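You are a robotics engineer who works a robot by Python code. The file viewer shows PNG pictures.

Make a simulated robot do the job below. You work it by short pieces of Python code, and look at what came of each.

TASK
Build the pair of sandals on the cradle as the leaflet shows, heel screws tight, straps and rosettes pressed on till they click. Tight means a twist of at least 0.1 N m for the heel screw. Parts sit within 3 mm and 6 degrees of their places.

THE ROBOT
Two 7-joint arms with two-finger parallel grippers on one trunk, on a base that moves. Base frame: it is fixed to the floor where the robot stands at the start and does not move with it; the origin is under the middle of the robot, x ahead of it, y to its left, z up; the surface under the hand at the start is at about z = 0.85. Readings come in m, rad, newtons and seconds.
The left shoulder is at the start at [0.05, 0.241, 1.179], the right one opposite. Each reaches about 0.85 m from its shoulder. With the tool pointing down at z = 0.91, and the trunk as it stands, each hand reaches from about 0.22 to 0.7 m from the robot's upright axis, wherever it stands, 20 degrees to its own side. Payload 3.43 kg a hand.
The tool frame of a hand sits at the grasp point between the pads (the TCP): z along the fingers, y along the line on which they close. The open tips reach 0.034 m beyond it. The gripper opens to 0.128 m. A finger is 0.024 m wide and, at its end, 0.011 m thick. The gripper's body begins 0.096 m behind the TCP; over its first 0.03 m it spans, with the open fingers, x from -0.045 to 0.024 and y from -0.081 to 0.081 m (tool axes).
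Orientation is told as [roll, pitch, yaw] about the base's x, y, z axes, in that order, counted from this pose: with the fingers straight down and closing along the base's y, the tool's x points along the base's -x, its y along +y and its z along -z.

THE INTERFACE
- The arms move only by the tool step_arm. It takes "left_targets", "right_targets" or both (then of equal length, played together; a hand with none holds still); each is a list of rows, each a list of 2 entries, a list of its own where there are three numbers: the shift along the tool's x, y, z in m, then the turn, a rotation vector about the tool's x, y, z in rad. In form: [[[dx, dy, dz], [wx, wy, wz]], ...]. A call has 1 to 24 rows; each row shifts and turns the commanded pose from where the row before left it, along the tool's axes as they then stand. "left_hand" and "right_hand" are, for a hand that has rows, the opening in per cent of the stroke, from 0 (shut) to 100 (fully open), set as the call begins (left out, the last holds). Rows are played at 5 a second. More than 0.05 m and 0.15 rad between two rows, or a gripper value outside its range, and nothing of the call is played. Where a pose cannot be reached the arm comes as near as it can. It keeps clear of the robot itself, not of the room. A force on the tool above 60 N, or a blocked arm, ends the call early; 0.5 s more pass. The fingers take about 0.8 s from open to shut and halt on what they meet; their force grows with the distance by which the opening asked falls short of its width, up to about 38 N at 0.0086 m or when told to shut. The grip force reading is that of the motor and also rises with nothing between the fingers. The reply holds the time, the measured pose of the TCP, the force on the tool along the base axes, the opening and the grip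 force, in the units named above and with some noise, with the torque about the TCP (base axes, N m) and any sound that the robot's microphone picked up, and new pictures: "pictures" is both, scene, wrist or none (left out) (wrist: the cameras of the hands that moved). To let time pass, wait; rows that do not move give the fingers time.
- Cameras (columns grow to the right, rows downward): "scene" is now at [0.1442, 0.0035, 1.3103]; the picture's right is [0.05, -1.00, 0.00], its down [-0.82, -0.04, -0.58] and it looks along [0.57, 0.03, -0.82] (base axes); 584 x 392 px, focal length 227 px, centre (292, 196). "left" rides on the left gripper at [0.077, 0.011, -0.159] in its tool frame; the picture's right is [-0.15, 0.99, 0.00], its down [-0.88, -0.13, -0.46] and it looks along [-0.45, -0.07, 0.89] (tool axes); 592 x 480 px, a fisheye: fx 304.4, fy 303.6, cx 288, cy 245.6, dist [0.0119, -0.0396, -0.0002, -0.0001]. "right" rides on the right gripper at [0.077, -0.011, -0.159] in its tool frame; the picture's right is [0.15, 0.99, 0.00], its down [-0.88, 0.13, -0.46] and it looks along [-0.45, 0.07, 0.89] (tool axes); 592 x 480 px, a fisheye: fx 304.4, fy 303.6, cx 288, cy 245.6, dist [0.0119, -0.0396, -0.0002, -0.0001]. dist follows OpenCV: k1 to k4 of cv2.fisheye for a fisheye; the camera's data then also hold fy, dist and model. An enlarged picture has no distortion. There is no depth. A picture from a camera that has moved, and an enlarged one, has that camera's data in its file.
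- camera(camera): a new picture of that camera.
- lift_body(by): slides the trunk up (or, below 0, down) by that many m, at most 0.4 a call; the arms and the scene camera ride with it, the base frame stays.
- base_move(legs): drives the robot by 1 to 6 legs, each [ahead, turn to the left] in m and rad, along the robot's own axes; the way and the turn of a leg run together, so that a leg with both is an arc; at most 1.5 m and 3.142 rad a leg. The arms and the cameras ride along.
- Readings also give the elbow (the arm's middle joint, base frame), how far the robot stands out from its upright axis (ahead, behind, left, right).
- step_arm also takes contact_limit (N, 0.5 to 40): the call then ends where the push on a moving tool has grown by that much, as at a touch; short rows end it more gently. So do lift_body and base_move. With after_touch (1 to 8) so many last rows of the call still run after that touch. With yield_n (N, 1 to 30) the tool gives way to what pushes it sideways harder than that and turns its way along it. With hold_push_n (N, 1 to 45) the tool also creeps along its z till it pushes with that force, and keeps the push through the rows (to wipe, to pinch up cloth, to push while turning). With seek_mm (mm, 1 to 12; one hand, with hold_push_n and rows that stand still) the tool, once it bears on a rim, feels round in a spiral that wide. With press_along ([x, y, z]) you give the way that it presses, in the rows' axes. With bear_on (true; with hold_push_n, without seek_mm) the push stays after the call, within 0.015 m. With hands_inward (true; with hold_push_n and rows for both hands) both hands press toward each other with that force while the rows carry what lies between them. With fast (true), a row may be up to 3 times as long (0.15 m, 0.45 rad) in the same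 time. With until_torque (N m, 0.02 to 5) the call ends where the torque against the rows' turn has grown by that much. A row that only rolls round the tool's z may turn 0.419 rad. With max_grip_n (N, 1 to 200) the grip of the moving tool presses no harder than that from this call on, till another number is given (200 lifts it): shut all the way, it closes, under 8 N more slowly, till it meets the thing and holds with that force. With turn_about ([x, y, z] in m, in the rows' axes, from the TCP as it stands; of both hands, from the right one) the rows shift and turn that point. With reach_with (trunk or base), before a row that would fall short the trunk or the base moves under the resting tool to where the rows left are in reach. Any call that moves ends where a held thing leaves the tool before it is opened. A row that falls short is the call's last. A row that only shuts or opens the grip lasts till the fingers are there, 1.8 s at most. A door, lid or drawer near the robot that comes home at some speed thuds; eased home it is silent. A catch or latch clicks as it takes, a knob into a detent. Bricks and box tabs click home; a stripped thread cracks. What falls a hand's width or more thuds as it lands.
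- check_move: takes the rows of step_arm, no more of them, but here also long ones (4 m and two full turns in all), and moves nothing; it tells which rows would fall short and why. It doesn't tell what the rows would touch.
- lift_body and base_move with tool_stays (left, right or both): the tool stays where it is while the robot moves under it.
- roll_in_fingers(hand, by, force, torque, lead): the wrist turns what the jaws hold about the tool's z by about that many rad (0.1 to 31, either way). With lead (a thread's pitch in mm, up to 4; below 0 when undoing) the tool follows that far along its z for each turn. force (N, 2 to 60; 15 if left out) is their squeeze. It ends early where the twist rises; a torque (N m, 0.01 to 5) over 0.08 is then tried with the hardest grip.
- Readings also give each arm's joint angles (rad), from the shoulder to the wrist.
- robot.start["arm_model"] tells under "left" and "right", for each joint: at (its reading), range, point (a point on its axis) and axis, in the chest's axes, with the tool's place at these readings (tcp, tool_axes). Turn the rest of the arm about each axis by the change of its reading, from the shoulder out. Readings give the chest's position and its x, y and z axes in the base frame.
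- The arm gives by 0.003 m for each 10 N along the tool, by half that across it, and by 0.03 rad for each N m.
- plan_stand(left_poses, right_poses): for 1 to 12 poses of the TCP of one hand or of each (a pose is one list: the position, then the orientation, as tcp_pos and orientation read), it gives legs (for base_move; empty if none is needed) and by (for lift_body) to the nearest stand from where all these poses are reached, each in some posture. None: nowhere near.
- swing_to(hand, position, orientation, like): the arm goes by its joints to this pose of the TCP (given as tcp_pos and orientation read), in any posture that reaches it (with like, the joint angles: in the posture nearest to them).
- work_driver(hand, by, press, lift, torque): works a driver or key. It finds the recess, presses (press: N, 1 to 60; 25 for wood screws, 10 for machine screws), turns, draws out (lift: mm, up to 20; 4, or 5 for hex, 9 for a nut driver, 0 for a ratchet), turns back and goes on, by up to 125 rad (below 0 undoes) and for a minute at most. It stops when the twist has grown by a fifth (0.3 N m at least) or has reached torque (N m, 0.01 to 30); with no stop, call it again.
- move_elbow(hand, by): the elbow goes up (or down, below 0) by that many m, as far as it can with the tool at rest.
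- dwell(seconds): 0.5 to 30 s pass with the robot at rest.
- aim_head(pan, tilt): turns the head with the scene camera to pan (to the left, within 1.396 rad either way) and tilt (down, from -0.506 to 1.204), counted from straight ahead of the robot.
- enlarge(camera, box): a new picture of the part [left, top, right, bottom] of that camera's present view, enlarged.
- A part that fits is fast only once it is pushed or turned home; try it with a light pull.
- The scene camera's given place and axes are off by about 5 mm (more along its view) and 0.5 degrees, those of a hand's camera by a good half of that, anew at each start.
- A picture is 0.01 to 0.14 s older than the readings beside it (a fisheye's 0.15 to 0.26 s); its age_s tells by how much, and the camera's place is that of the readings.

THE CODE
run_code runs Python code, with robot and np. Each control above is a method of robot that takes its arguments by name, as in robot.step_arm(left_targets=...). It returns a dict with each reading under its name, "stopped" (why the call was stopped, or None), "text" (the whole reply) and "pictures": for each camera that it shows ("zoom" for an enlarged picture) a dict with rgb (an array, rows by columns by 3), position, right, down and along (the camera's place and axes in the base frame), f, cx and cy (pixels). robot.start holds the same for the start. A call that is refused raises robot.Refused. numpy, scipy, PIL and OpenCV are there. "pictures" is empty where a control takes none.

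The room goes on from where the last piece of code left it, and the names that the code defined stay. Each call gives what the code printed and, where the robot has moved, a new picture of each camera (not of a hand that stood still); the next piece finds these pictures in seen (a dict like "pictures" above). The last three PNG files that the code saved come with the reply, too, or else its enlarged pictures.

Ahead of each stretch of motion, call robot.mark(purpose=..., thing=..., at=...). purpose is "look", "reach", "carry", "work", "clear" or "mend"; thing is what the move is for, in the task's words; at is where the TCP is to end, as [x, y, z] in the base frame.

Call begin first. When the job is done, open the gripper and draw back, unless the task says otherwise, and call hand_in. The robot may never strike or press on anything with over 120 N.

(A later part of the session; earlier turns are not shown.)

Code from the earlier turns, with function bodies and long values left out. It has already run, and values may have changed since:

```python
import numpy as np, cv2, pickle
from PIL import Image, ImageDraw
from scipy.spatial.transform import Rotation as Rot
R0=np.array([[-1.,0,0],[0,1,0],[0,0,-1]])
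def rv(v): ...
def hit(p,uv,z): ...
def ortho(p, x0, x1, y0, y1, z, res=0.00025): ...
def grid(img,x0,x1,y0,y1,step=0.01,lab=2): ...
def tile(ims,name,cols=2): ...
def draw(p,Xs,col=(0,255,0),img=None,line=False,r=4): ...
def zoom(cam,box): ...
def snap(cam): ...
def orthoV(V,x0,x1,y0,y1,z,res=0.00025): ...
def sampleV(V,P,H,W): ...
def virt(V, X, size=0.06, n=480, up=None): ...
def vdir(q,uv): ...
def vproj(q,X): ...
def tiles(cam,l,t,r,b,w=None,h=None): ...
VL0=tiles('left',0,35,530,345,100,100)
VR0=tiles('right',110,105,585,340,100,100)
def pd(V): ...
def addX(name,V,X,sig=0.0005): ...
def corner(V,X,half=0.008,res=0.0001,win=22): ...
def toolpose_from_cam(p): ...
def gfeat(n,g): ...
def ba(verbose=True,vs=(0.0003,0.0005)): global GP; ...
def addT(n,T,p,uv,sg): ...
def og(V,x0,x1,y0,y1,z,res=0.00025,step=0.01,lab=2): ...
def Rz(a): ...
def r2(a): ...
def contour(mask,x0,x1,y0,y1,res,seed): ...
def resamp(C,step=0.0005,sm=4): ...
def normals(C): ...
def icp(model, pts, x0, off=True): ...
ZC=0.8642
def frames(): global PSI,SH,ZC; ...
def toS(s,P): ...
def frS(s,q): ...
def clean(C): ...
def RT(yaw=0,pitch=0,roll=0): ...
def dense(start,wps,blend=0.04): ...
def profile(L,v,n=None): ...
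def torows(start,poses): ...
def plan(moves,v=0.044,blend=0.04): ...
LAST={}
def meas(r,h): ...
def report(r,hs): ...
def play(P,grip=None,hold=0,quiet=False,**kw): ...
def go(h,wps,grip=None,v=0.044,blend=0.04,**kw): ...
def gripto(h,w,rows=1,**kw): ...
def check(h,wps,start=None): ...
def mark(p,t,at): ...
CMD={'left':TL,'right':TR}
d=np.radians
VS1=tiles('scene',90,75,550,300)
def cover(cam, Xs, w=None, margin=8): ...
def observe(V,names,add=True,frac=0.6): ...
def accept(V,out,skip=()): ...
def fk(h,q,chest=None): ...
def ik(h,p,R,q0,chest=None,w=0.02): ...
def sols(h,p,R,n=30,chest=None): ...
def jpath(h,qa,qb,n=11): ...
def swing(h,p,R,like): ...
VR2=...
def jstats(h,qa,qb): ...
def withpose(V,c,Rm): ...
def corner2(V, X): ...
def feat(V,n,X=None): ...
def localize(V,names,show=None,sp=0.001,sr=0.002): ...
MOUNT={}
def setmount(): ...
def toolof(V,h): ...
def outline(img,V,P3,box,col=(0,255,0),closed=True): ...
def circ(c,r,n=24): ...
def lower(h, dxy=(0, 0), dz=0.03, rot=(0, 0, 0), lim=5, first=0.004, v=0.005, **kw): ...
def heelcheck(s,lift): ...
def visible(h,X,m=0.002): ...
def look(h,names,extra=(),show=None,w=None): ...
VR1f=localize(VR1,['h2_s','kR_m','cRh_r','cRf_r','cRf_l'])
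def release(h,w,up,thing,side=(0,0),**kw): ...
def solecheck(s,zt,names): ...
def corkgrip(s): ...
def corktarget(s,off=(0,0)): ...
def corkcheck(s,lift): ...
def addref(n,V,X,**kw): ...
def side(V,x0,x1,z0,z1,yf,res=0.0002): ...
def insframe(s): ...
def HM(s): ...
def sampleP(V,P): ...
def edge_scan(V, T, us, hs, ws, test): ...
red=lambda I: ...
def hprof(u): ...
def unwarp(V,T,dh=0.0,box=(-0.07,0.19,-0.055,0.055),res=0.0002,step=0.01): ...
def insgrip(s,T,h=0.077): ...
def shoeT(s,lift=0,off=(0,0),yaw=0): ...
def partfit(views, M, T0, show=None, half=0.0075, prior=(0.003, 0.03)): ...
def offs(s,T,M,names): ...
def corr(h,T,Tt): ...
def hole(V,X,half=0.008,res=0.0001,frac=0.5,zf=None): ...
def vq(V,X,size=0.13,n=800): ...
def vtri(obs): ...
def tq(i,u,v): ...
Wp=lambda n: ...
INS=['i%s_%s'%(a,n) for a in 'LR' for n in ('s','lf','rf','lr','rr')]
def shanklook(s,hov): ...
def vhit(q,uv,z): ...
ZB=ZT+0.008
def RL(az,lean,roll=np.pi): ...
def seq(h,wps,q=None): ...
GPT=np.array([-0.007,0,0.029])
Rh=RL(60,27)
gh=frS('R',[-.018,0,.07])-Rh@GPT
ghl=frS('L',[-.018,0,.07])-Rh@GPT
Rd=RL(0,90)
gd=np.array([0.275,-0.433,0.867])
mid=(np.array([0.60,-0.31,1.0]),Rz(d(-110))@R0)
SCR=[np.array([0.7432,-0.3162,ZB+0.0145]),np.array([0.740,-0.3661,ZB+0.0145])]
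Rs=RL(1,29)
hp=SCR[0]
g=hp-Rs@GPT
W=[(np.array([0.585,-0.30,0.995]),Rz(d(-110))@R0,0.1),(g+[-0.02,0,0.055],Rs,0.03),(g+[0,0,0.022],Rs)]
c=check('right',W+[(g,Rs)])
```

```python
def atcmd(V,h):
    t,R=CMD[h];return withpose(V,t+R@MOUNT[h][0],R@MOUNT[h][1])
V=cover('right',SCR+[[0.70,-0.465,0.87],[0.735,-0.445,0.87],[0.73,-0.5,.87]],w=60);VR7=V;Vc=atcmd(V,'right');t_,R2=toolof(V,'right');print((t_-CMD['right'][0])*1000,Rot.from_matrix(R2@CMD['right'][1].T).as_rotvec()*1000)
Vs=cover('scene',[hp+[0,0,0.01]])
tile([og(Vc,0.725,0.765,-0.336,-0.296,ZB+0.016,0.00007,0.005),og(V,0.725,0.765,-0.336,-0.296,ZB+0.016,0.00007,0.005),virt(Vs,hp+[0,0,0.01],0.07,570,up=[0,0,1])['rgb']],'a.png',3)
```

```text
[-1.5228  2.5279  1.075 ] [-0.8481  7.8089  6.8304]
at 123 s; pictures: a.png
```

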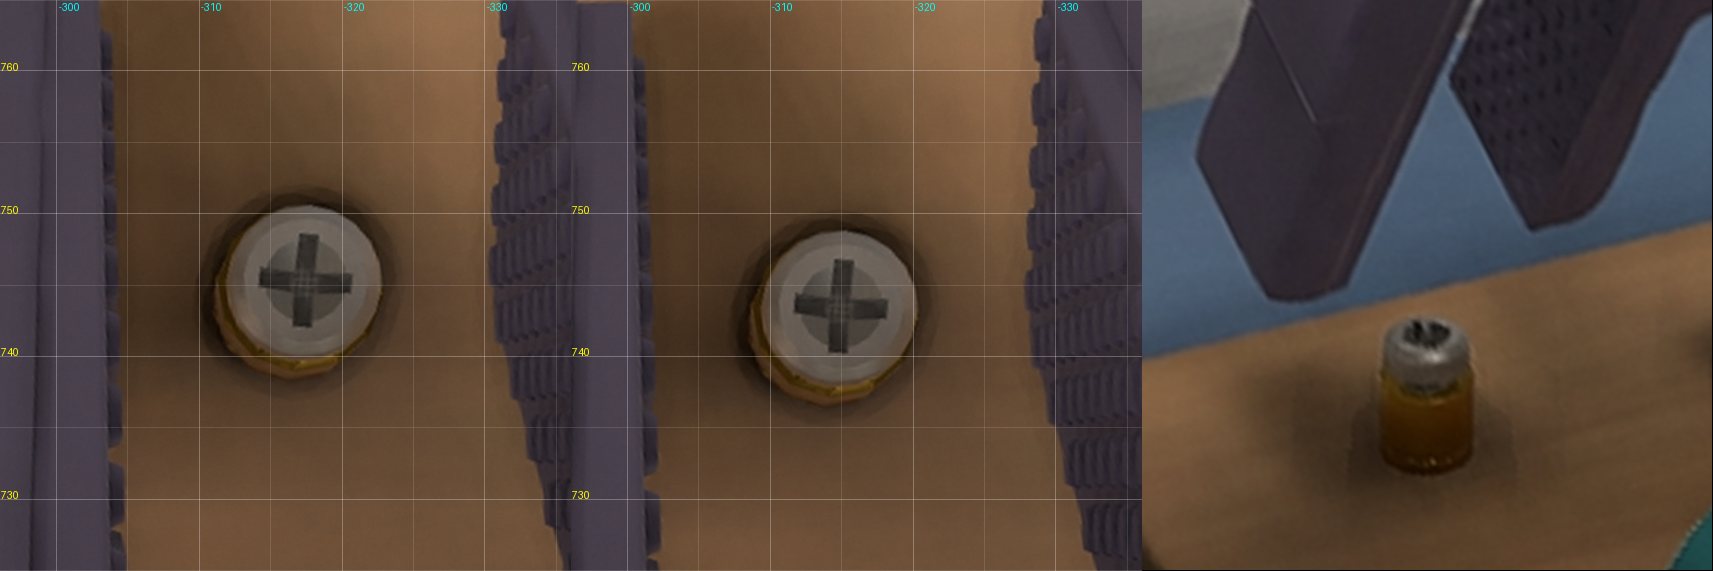

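```python
def tipcorners(t,R,w): return np.array([t+R@[sx*0.0117,sy*w/2,0.034] for sy in (1,-1) for sx in (1,-1)])
q=virt(Vs,hp+[0,0,0.010],0.06,900,up=[0,0,1]);im=np.clip(q['rgb']*1.5,0,255).astype(np.uint8)
t,R=CMD['right'];R=rv([0.0,0.005,0.007])@R
t=t+np.r_[hp[:2]-[0.7452,-0.3173],0]
def vdraw(im,q,P,col=(0,255,0),closed=False):
    cv2.polylines(im,[np.round(vproj(q,np.array(P))*16).astype(np.int32)],closed,col,1,cv2.LINE_AA,4)
w=LAST['right_grip_width']
for dz,col in ((0,(0,255,0)),(0.002,(255,0,0))):
    for sy in (1,-1): vdraw(im,q,[t+[0,0,dz]+R@[x,sy*w/2,z] for x,z in ((.0117,.015),(.0117,.034),(-.0117,.034),(-.0117,.015))],col)
b=np.r_[hp[:2],ZB]
for h,r_ in ((0,.00578),(.0104,.00578),(.0117,.00535),(.0165,.0045)): vdraw(im,q,circ(b+[0,0,h],r_),(0,255,255),True)
Image.fromarray(im).save('a.png')
```

```text
at 123 s; pictures: a.png
```

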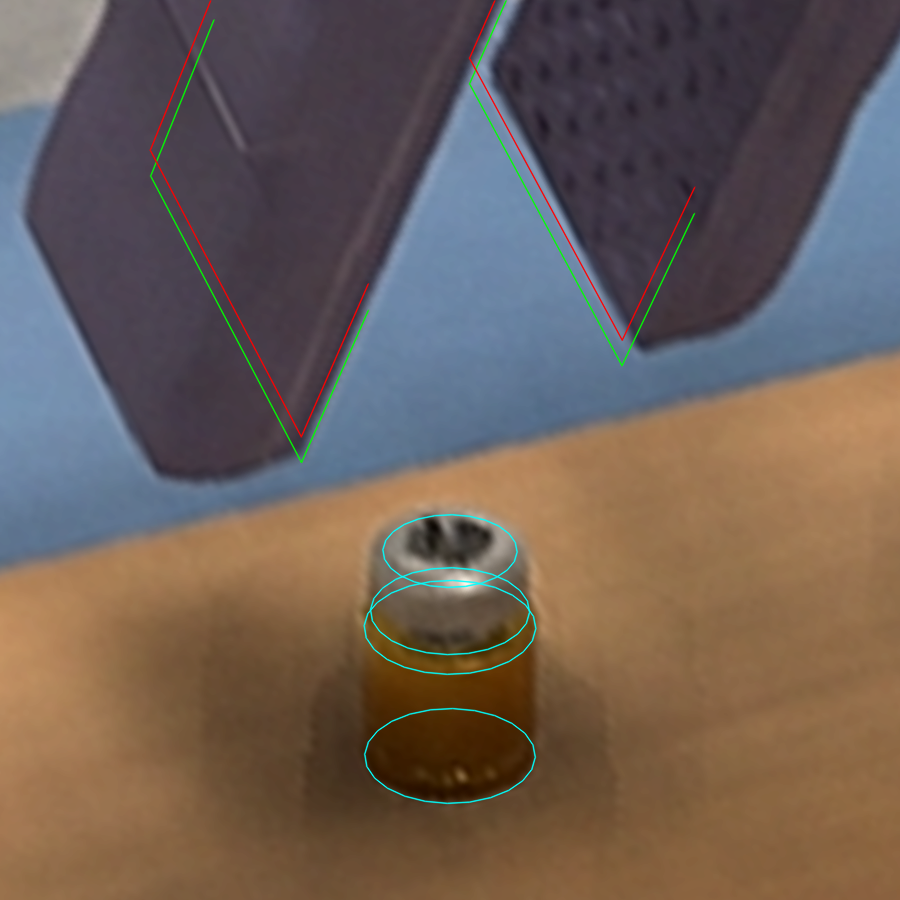

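```python
GPT=np.array([-0.004,0,0.034])
g=np.array([0.7452,-0.3171,ZB+0.0125-0.0005])-Rs@GPT
go('right',[(g,Rs)],v=0.012,hold=2)
def screwside(hp,name='a.png',dz=0.0):
    Vs=cover('scene',[hp+[0,0,0.005]]);q=virt(Vs,hp+[0,0,0.003+dz],0.05,750,up=[0,0,1]);im=np.clip(q['rgb']*1.5,0,255).astype(np.uint8)
    b=np.r_[hp[:2],ZB]
    for h,r_ in ((.012,.00578),): vdraw(im,q,circ(b+[0,0,h],r_),(0,255,255),True)
    V=cover('right',[hp+[0,0,dz]],w=60);Vc=atcmd(V,'right')
    tile([im,og(Vc,hp[0]-.02,hp[0]+.02,hp[1]-.02,hp[1]+.02,ZB+0.016+dz,0.00006,0.005)],name);return q
q=screwside(hp)
```

```text
right t=124.2 tcp [ 732.9 -315.8  901.9] err [0.7 1.5 0.7] mrad [1. 4. 7.] F [-0.2, -1.1, 0.0] T [0.0, -0.01, -0.01] w 0.0244 gf 0.1
  STOP: None | ["right joints allow a turn about the tool's z of: [2.793, -3.316]"]
at 124 s; pictures: scene, right, a.png
```

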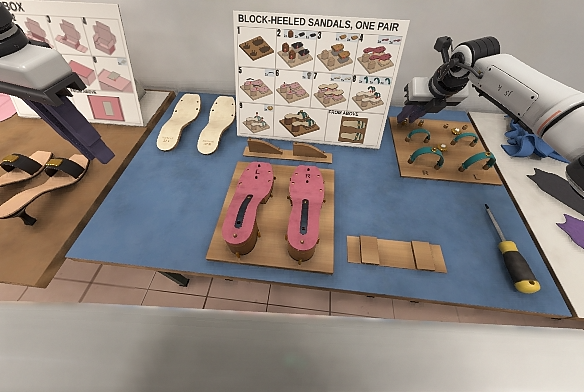

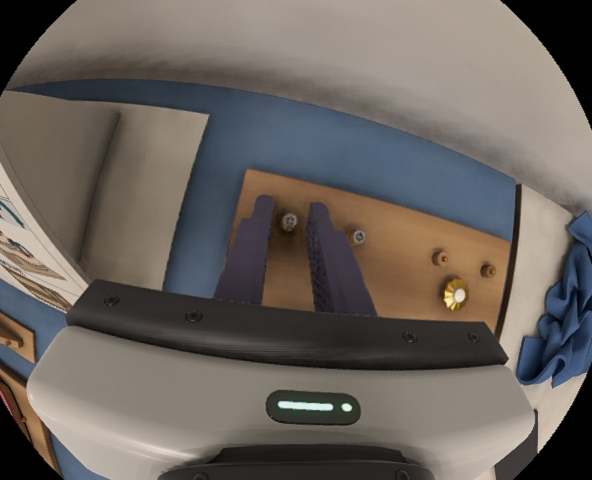

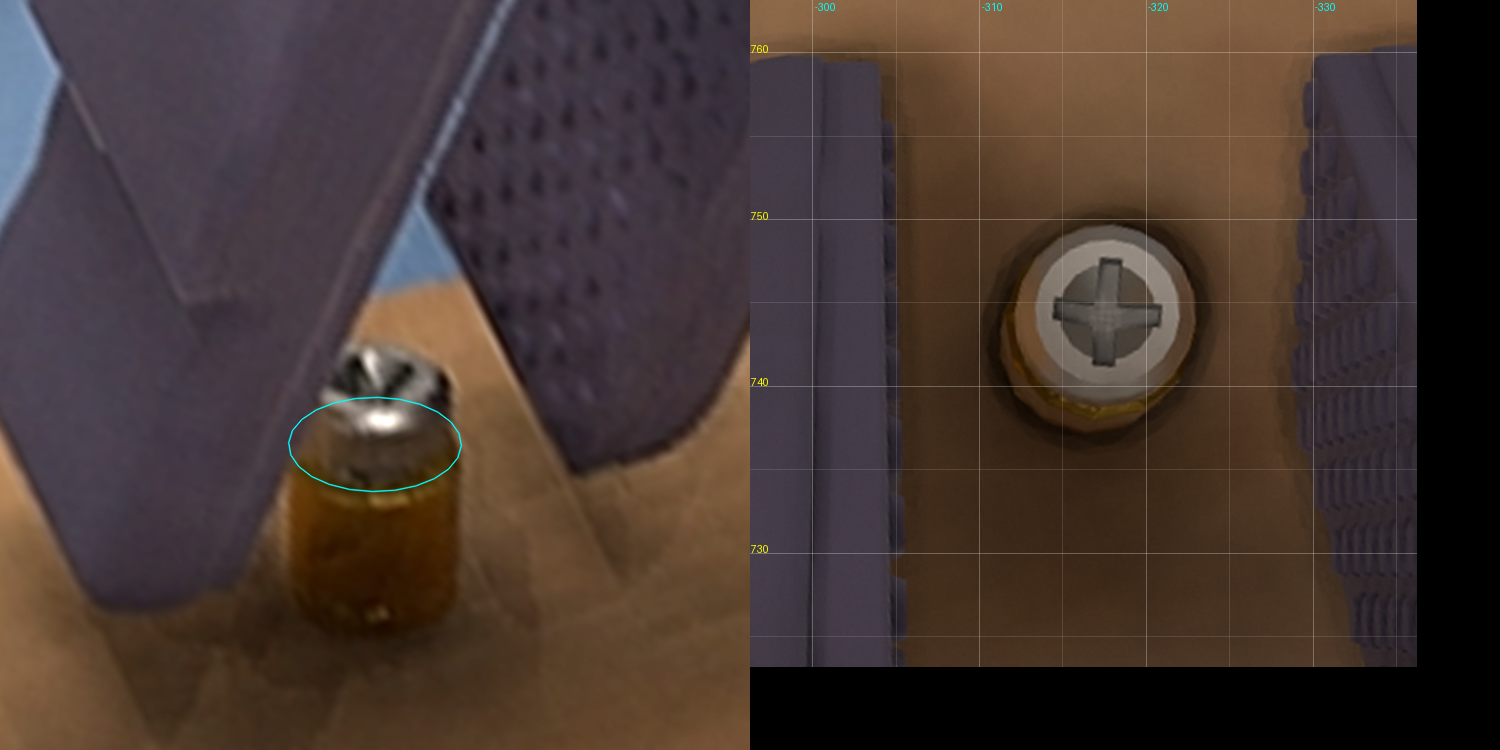

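```python
def padheight(q,hp,axis_cmd,uvs):
    t,R=CMD['right'];cr=t+R@[-0.0117,0,0.034];xy=hp[:2]+cr[:2]-axis_cmd
    zs=np.linspace(ZB-0.005,ZB+0.06,651);uv=vproj(q,np.c_[np.tile(xy,(651,1)),zs]);m=np.mean(uvs,0)+[0,4]
    i=np.abs(uv[:,1]-m[1]).argmin();dx=np.linalg.norm(cr[:2]-axis_cmd);lean=np.arccos(-R[2,2])
    print('corner h %.2f, side err px %.1f, edge at axis h %.2f, z-cmd %.2f'%((zs[i]-ZB)*1e3,m[0]-uv[i,0],(zs[i]-ZB+dx*np.tan(lean))*1e3,(zs[i]-cr[2])*1e3))
padheight(q,hp,np.array([0.7444,-0.3176]),[(578,474),(232,585)])
```

```text
corner h 8.40, side err px -6.5, edge at axis h 11.70, z-cmd 0.13
at 124 s; pictures: none, as the robot has not moved
```

```python
g=g+[0,-0.0003,0.0009]
r=play({'right':[(g,Rs)]*7},{'right':0},max_grip_n=10)
q=screwside(hp)
```

```text
right t=127.0 tcp [ 732.3 -317.8  902.7] err [ 0.1 -0.2  0.6] mrad [-1.  5.  8.] F [0.1, 0.2, 1.0] T [-0.01, 0.04, -0.01] w 0.0106 gf 7.0
  STOP: None | ["right joints allow a turn about the tool's z of: [2.793, -3.316]"]
at 127 s; pictures: scene, right, a.png
```

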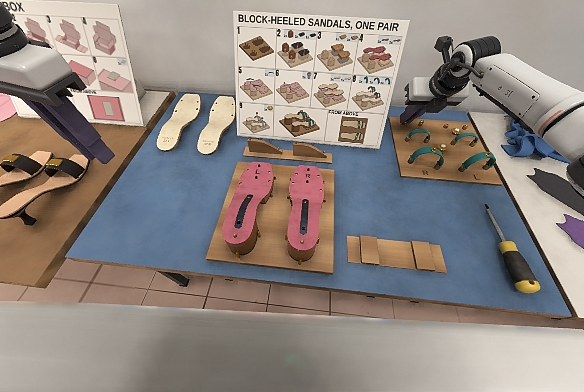

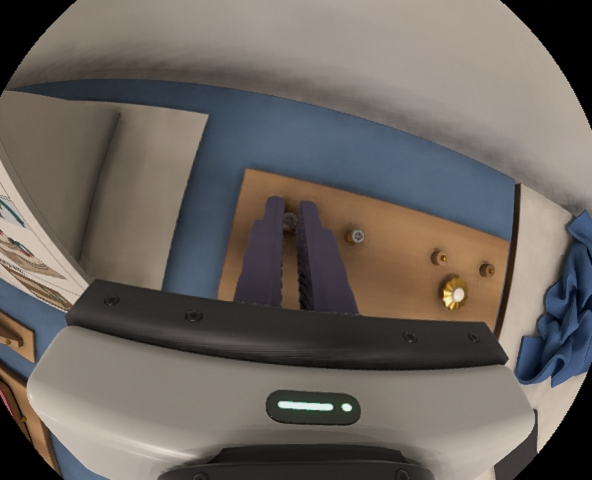

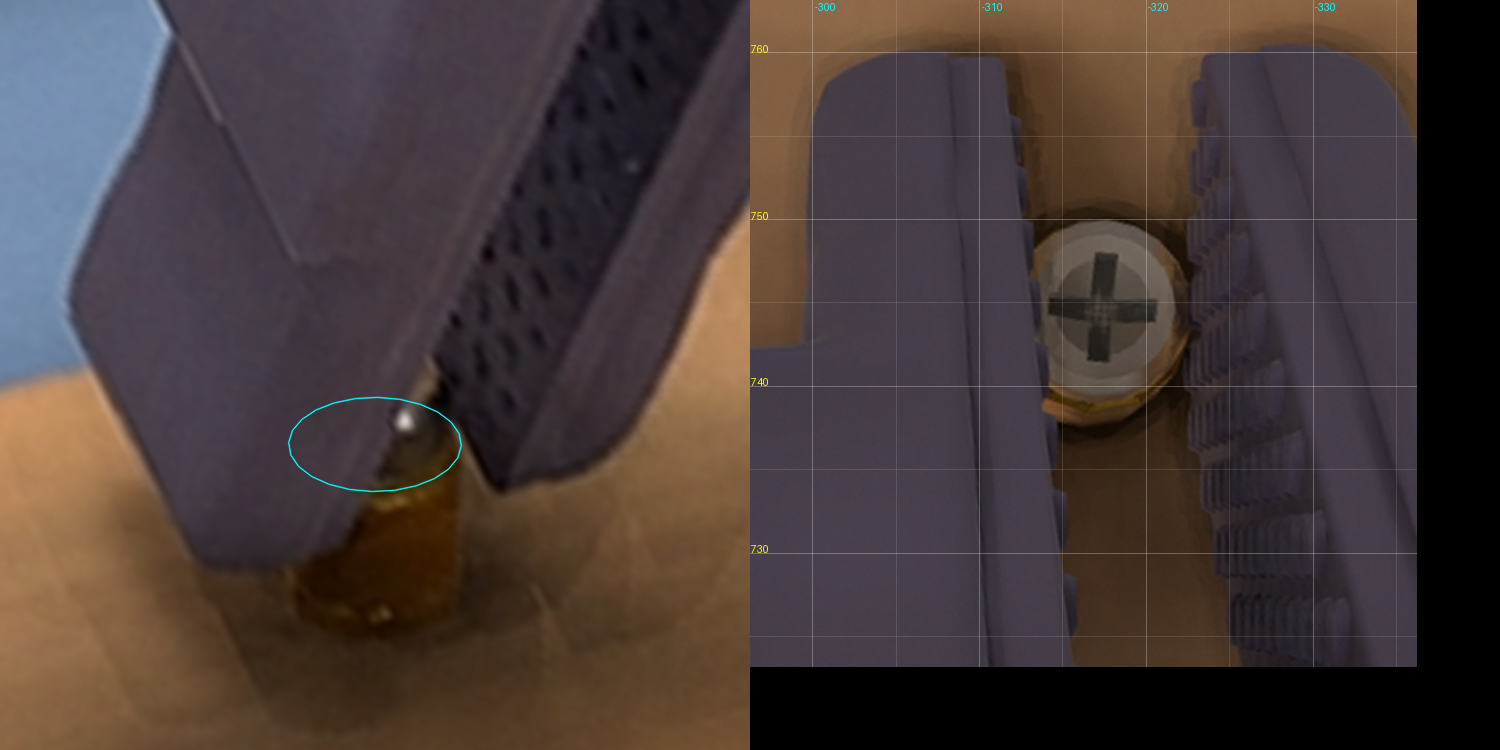

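```python
mark('carry','heel screw',frS('R',[-.018,0,.07])-Rh@GPT)
r=go('right',[(g+[0,0,0.03],Rs)],v=0.008,hold=2)
q=screwside(hp,dz=0.022)
```

```text
right t=128.7 tcp [ 732.9 -316.5  932.9] err [0.7 1.1 0.8] mrad [-1.  5.  8.] F [-0.9, 0.9, -0.3] T [-0.03, 0.0, -0.01] w 0.0106 gf 6.7
  STOP: None | ["right joints allow a turn about the tool's z of: [2.793, -3.316]"]
at 129 s; pictures: scene, right, a.png
```

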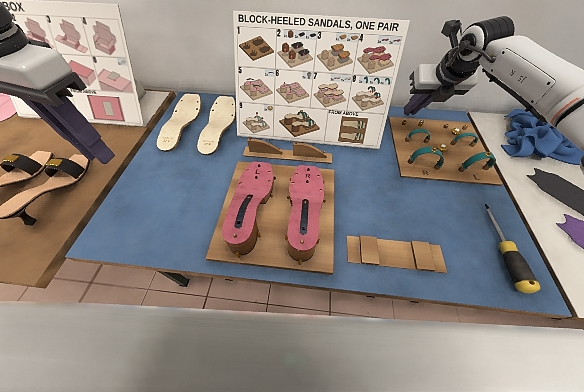

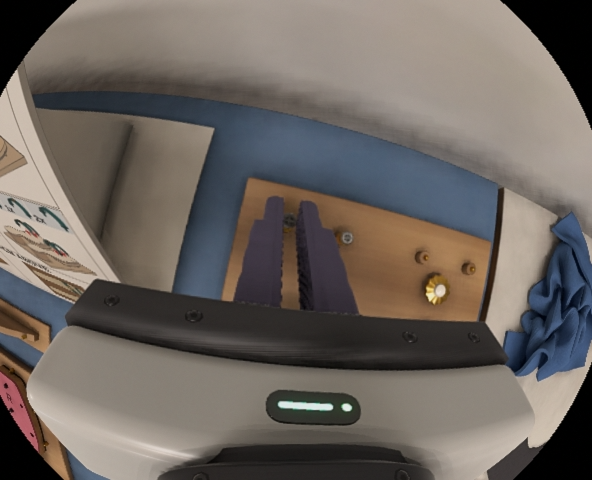

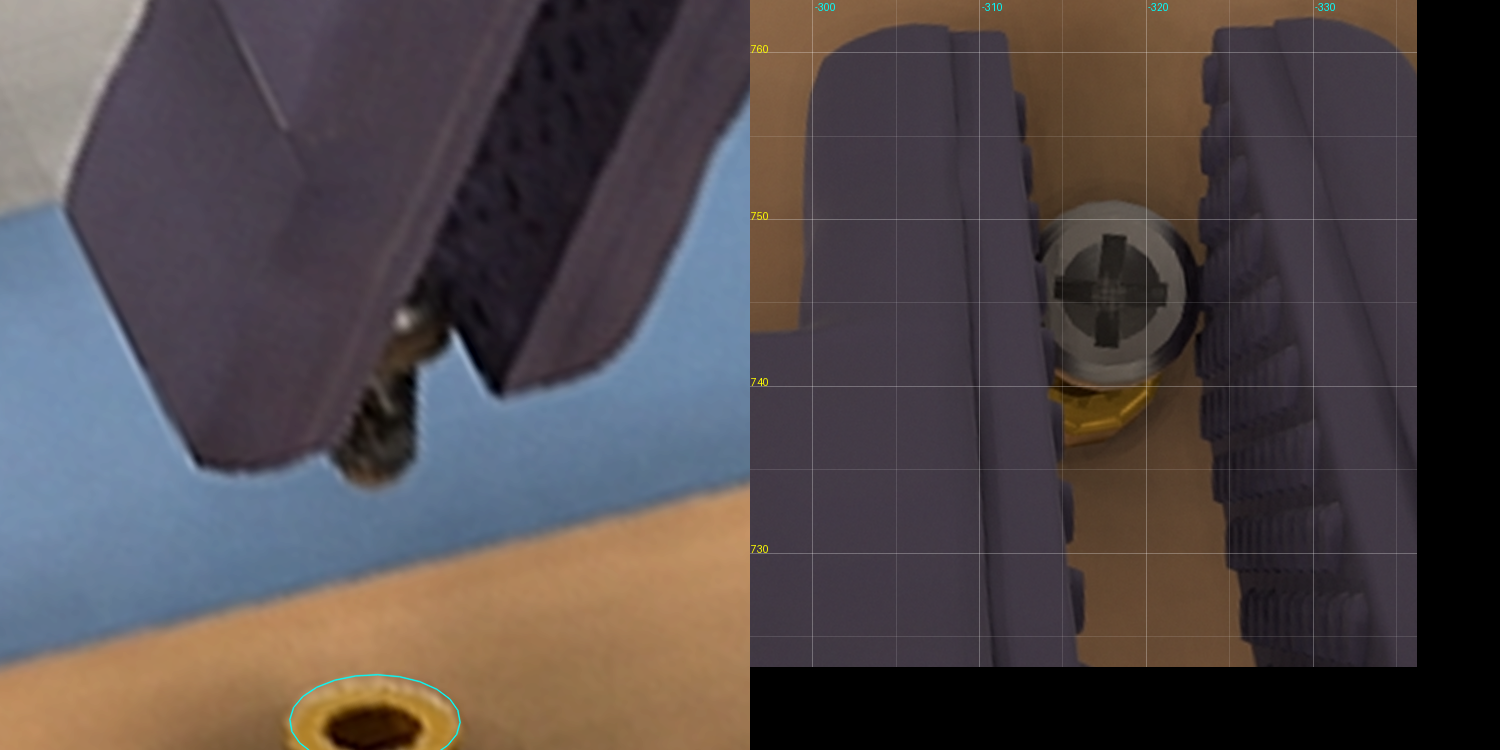

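```python
TIP=Rs.T@(np.array([0.7445,-0.3174,ZB+0.0018])-g-[0,0,0.0002]);print(TIP)
HOLE={'R':frS('R',[-0.0176,-0.0003,0.062]),'L':frS('L',[-0.0190,0,0.062])}
s='R';Rh=RL(70,29);gh=HOLE[s]+[0,0,0.004-0.001]-Rh@TIP
W=[(g+[-0.01,-0.005,0.075],Rs,0.03),([0.56,-0.27,1.01],RL(15,29),0.1),(gh+[0,0,0.035],Rh,0.025),(gh,Rh)]
c=check('right',W+[(gh-[0,0,0.012],Rh)])
if 'every row' in c['text']:
    mark('carry','heel screw',gh-[0,0,0.011]);r=go('right',W,hold=2,max_grip_n=14);print(r['right_joint angles'])
    sh=[];Vr=look('right',[n for n in INS if not n.endswith('_s')],[HOLE[s],frS(s,[-.045,0,.068]),HOLE['L'],frS('L',[-.045,0,.068])],sh,w=70)
    Vl=cover('left',[HOLE[s],HOLE['L']],w=60);Vs=cover('scene',[HOLE[s]])
    c0=HOLE[s];bx=(c0[0]-.035,c0[0]+.02,c0[1]-.0275,c0[1]+.0275)
    im=og(Vr,*bx,ZC+0.066+0.0152,0.00008,0.005);outline(im,Vr,circ(c0,0.0053),bx)
    im2=og(Vr,*bx,ZC+0.062,0.00008,0.005);outline(im2,Vr,frS(s,[[0.02,.0063,0],[-.03,.0063,0],[-.03,-.0077,0],[.02,-.0077,0]]),bx)
    ql=virt(Vl,c0+[0,0,.005],0.05,690,up=[0,0,1]);qs=virt(Vs,c0+[0,0,.005],0.05,690,up=[0,0,1])
    tile([im,im2,ql['rgb'],qs['rgb']],'a.png',2);tile(sh,'b.png',8)
```

```text
[-0.0101 -0.      0.0435]
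right every row is in reach
right t=132.2 tcp [327.4 -17.7 972.5] err [-0.   0.6 -1. ] mrad [2. 3. 4.] F [0.3, -0.7, 0.0] T [0.03, 0.01, -0.01] w 0.0097 gf 13.7
  STOP: None | ["right joints allow a turn about the tool's z of: [2.618, -3.491]"]
[1.372, 0.691, -1.368, 2.377, -1.84, 1.272, 0.456]
cam corr [ 2.49 -0.68  1.31 -1.19 -1.61  1.88] res {'iL_lf': 0.1, 'iL_rf': 0.1, 'iL_lr': 0.04, 'iL_rr': 0.03, 'iR_lf': 0.1, 'iR_rf': 0.07, 'iR_lr': 0.14, 'iR_rr': 0.07}
tool-cmd [-0.71 -0.31 -0.17] mrad [0.9 1.2 5.9]
at 132 s; pictures: scene, right, a.png, b.png
```

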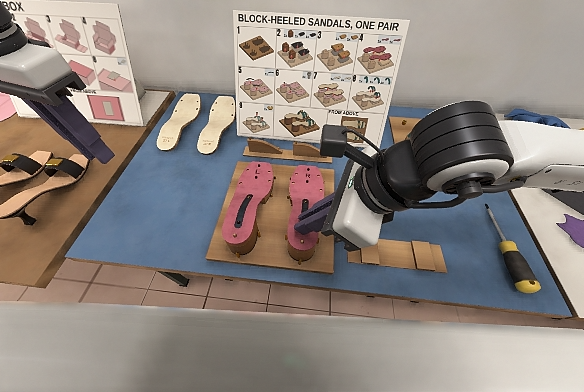

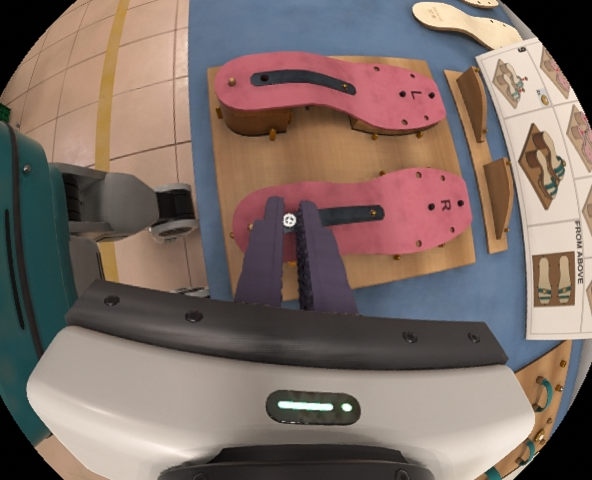

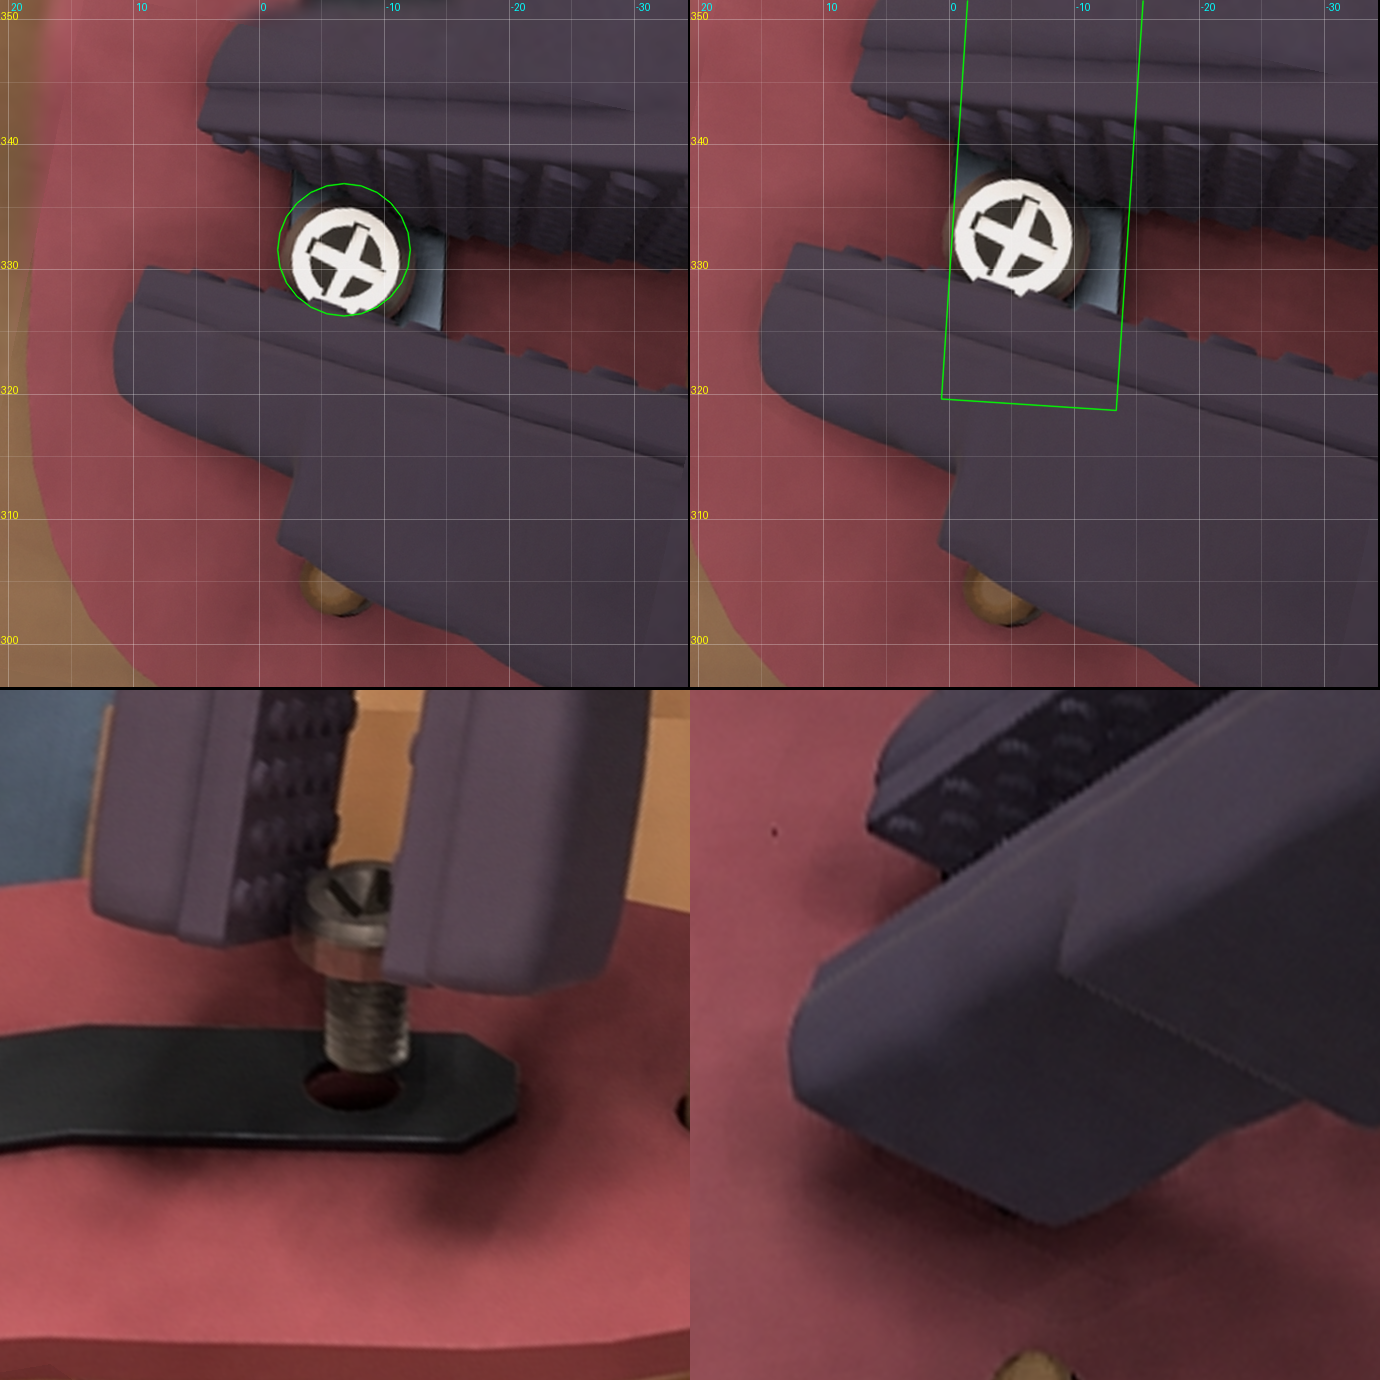

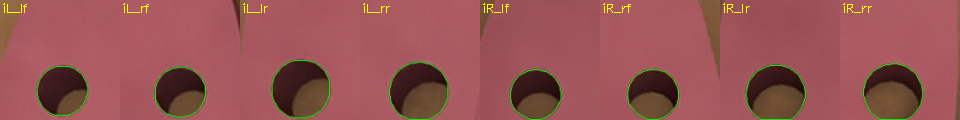

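```python
z0=LAST['right_tcp_pos'][2]
r=lower('right',(0.0008,0.0003),0.014,(0,0,0),lim=3,first=0.002,v=0.002)
print('went down',(z0-r['right_tcp_pos'][2])*1000)
Vl=cover('left',[HOLE[s]],w=60);Vr=cover('right',[HOLE[s]],w=60)
tile([virt(Vl,c0+[0,0,.005],0.05,690,up=[0,0,1])['rgb'],og(Vr,*bx,ZC+0.072,0.00008,0.005)],'a.png')
```

```text
right t=134.2 tcp [326.6 -18.7 964.4] err [-1.6 -0.7  4.9] mrad [1. 1. 3.] F [-1.5, 0.6, 0.9] T [0.0, 0.0, 0.0] w 0.0097 gf 13.6
  STOP: stopped in row 8 (right hand): the force on the tool changed by as much as was asked; the commanded pose now lies on the row's line, as far along as the tool got | ["right joints allow a turn about the tool's z of: [2.618, -3.491]", "stopped in row 8 (right hand): the force on the tool changed by as much as was asked; the commanded pose now lies on the row's line, as far along as the tool got"]
went down 8.099999999999996
at 134 s; pictures: scene, right, a.png
```

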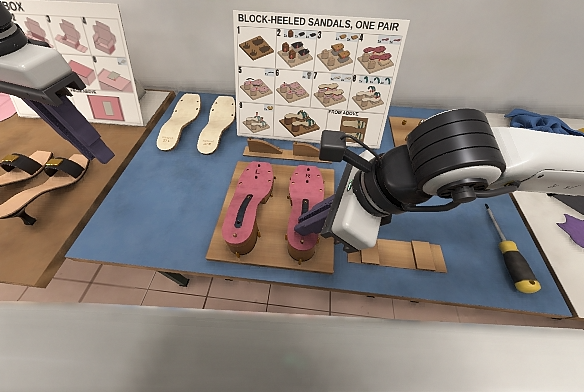

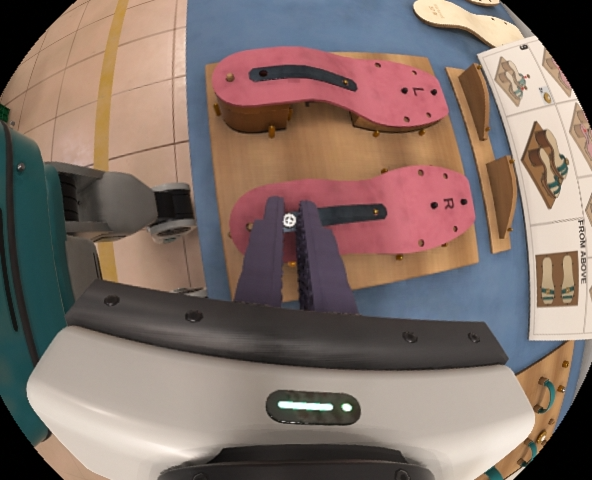

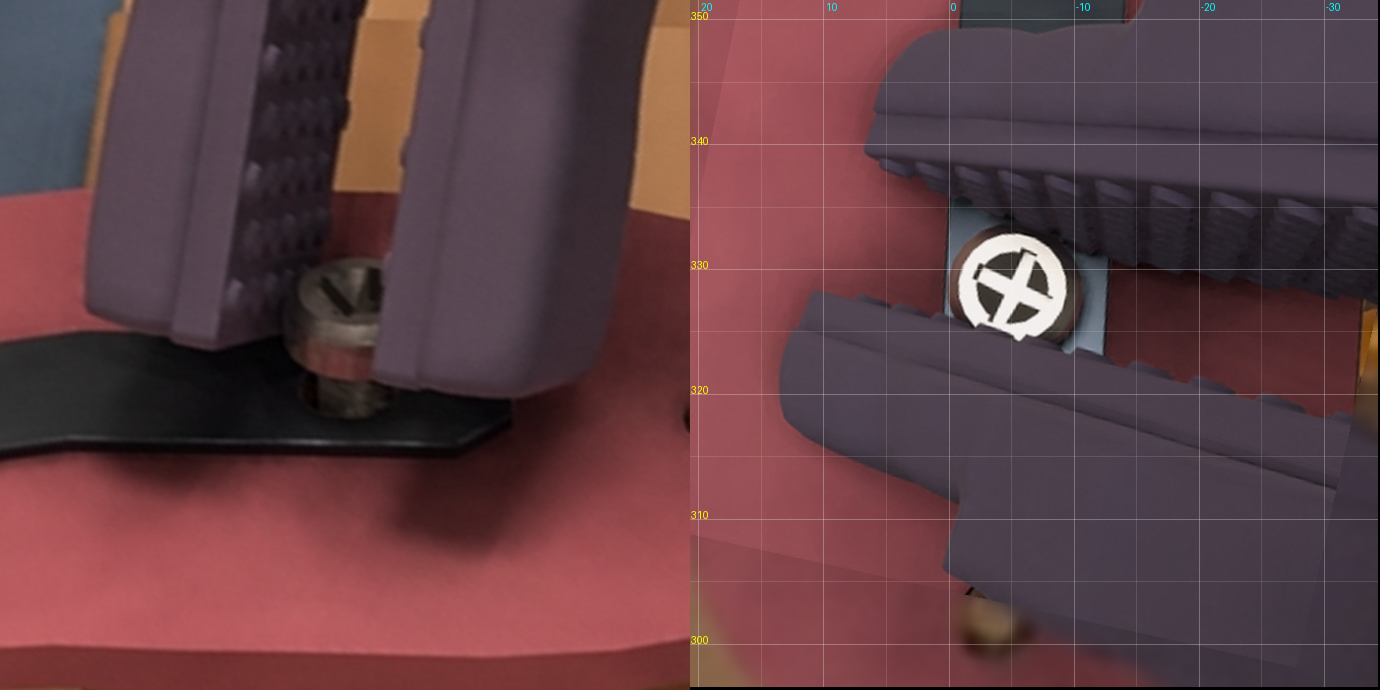

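```python
p0,R_=CMD['right'];mark('clear','heel screw',p0+[0,0,0.04]);gripto('right',0.0175,quiet=True)
Rs=RL(-6,29);hp=SCR[1];g=np.r_[hp[:2]+[0.0015,-0.001],ZB+0.0125-0.0003]-Rs@GPT
W=[(p0+[0,0,0.035],R_,0.015),([0.56,-0.28,1.0],RL(15,29),0.1),(g+[-0.015,0,0.05],Rs,0.025),(g+[0,0,0.008],Rs)]
c=check('right',W+[(g,Rs)])
if 'every row' in c['text']:
    mark('reach','heel screw',g);r=go('right',W,grip=0.024,hold=2)
    q=screwside(hp)
    Vl=cover('left',[HOLE['R']],w=60);Vs=cover('scene',[HOLE['R']])
    tile([virt(V,c0+[0,0,.005],0.04,600,up=[0,0,1])['rgb'] for V in (Vl,Vs)],'b.png')
```

```text
right every row is in reach
right t=138.9 tcp [ 729.9 -365.9  911.1] err [ 1.3 -0.2  1.7] mrad [-1. -3.  5.] F [-0.1, 0.4, 0.1] T [0.03, -0.01, 0.02] w 0.0237 gf 0.1
  STOP: None | ["right joints allow a turn about the tool's z of: [2.793, -3.316]"]
at 139 s; pictures: scene, right, a.png, b.png
```

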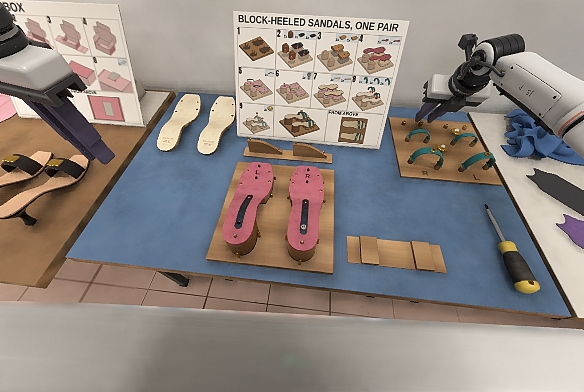

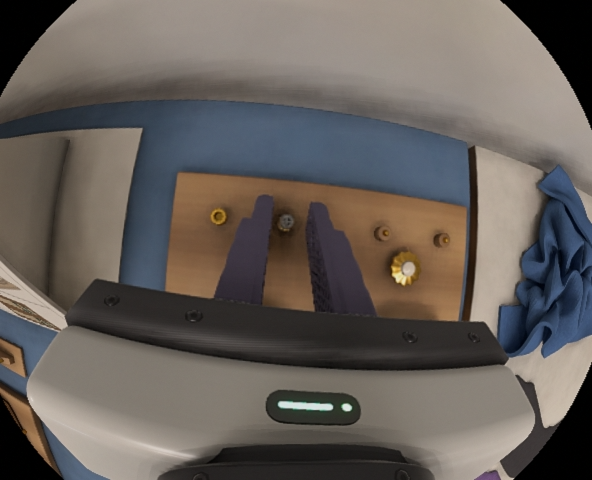

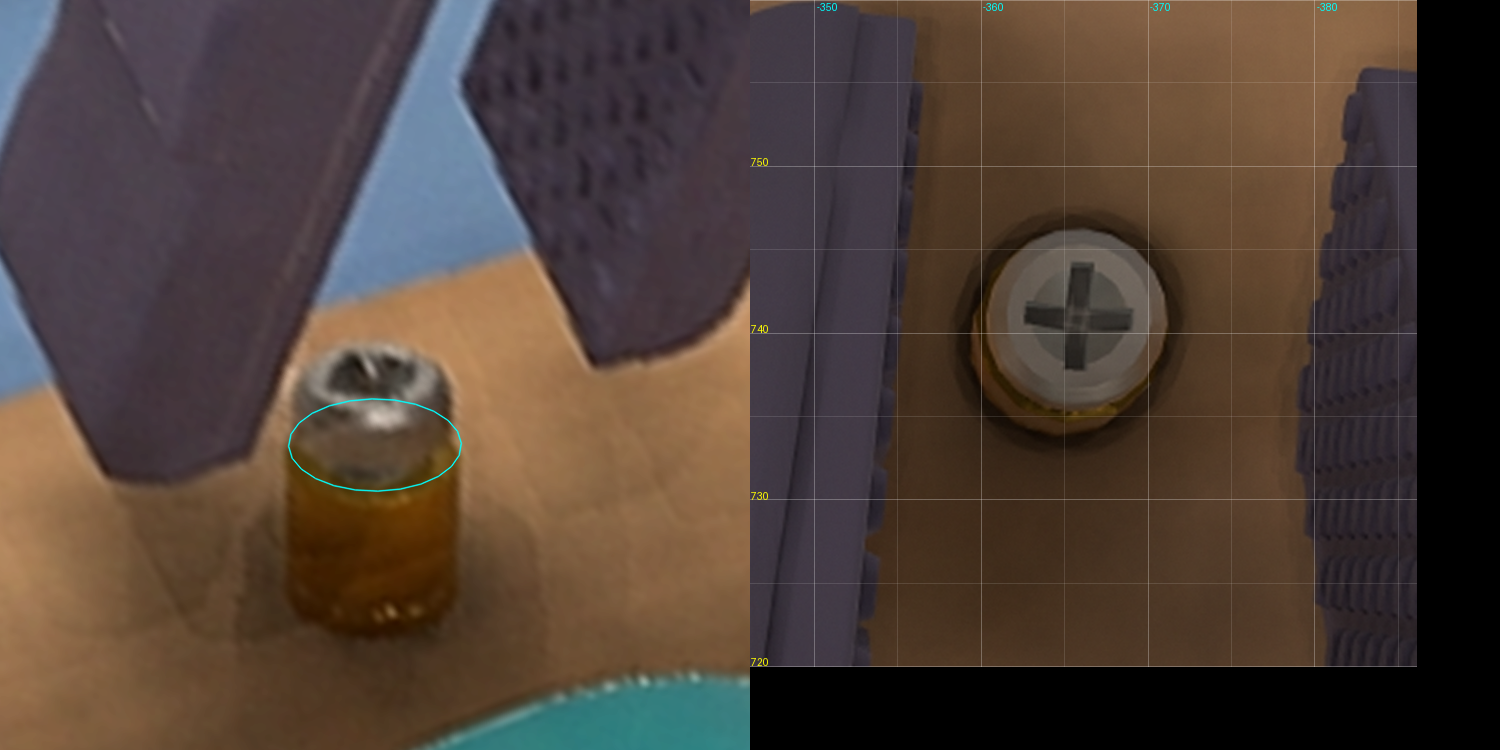

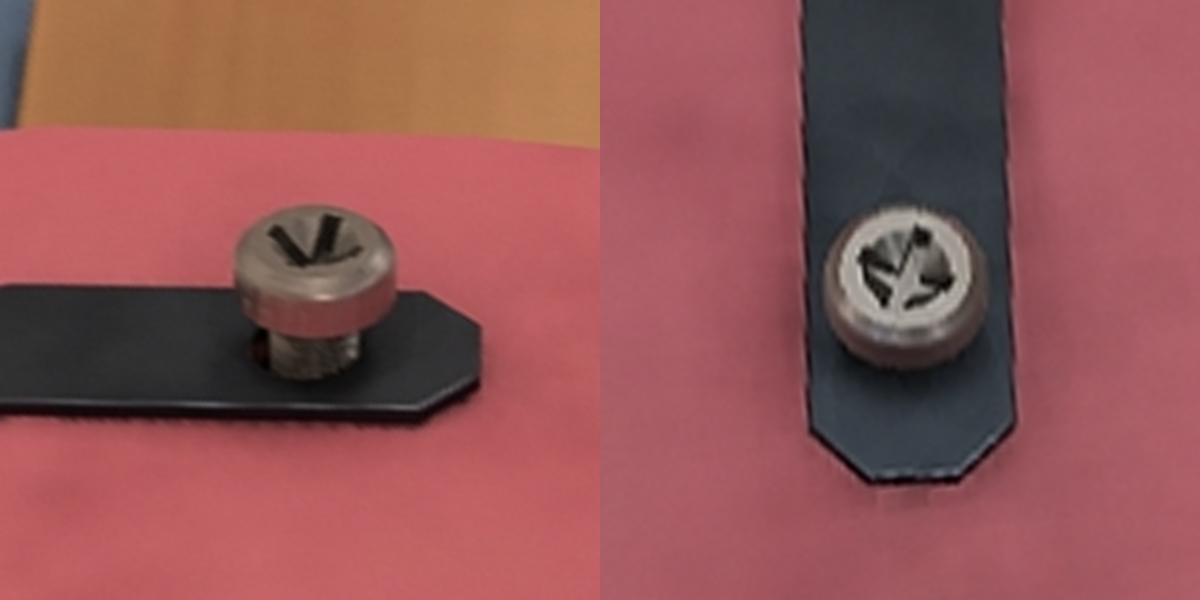

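```python
def padheight(q,hp,axis_cmd,uvs):
    t,R=CMD['right'];cr=t+R@[-0.0117,0,0.034];xy=hp[:2]+cr[:2]-axis_cmd
    zs=np.linspace(ZB-0.005,ZB+0.06,651);uv=vproj(q,np.c_[np.tile(xy,(651,1)),zs]);m=np.mean(uvs,0)+[0,4]
    i=np.abs(uv[:,1]-m[1]).argmin();print('corner h %.2f, side err px %.1f, z-cmd %.2f'%((zs[i]-ZB)*1e3,m[0]-uv[i,0],(zs[i]-cr[2])*1e3));return zs[i]-cr[2]
dz=padheight(q,hp,np.array([0.7409,-0.3656]),[(594,367),(249,457)])
g=np.array([0.7407,-0.3656,ZB+0.0126-dz])-Rs@GPT
go('right',[(g,Rs)],v=0.008,hold=2,quiet=True)
q=screwside(hp)
```

```text
corner h 17.20, side err px -11.7, z-cmd 0.73
at 140 s; pictures: scene, right, a.png
```

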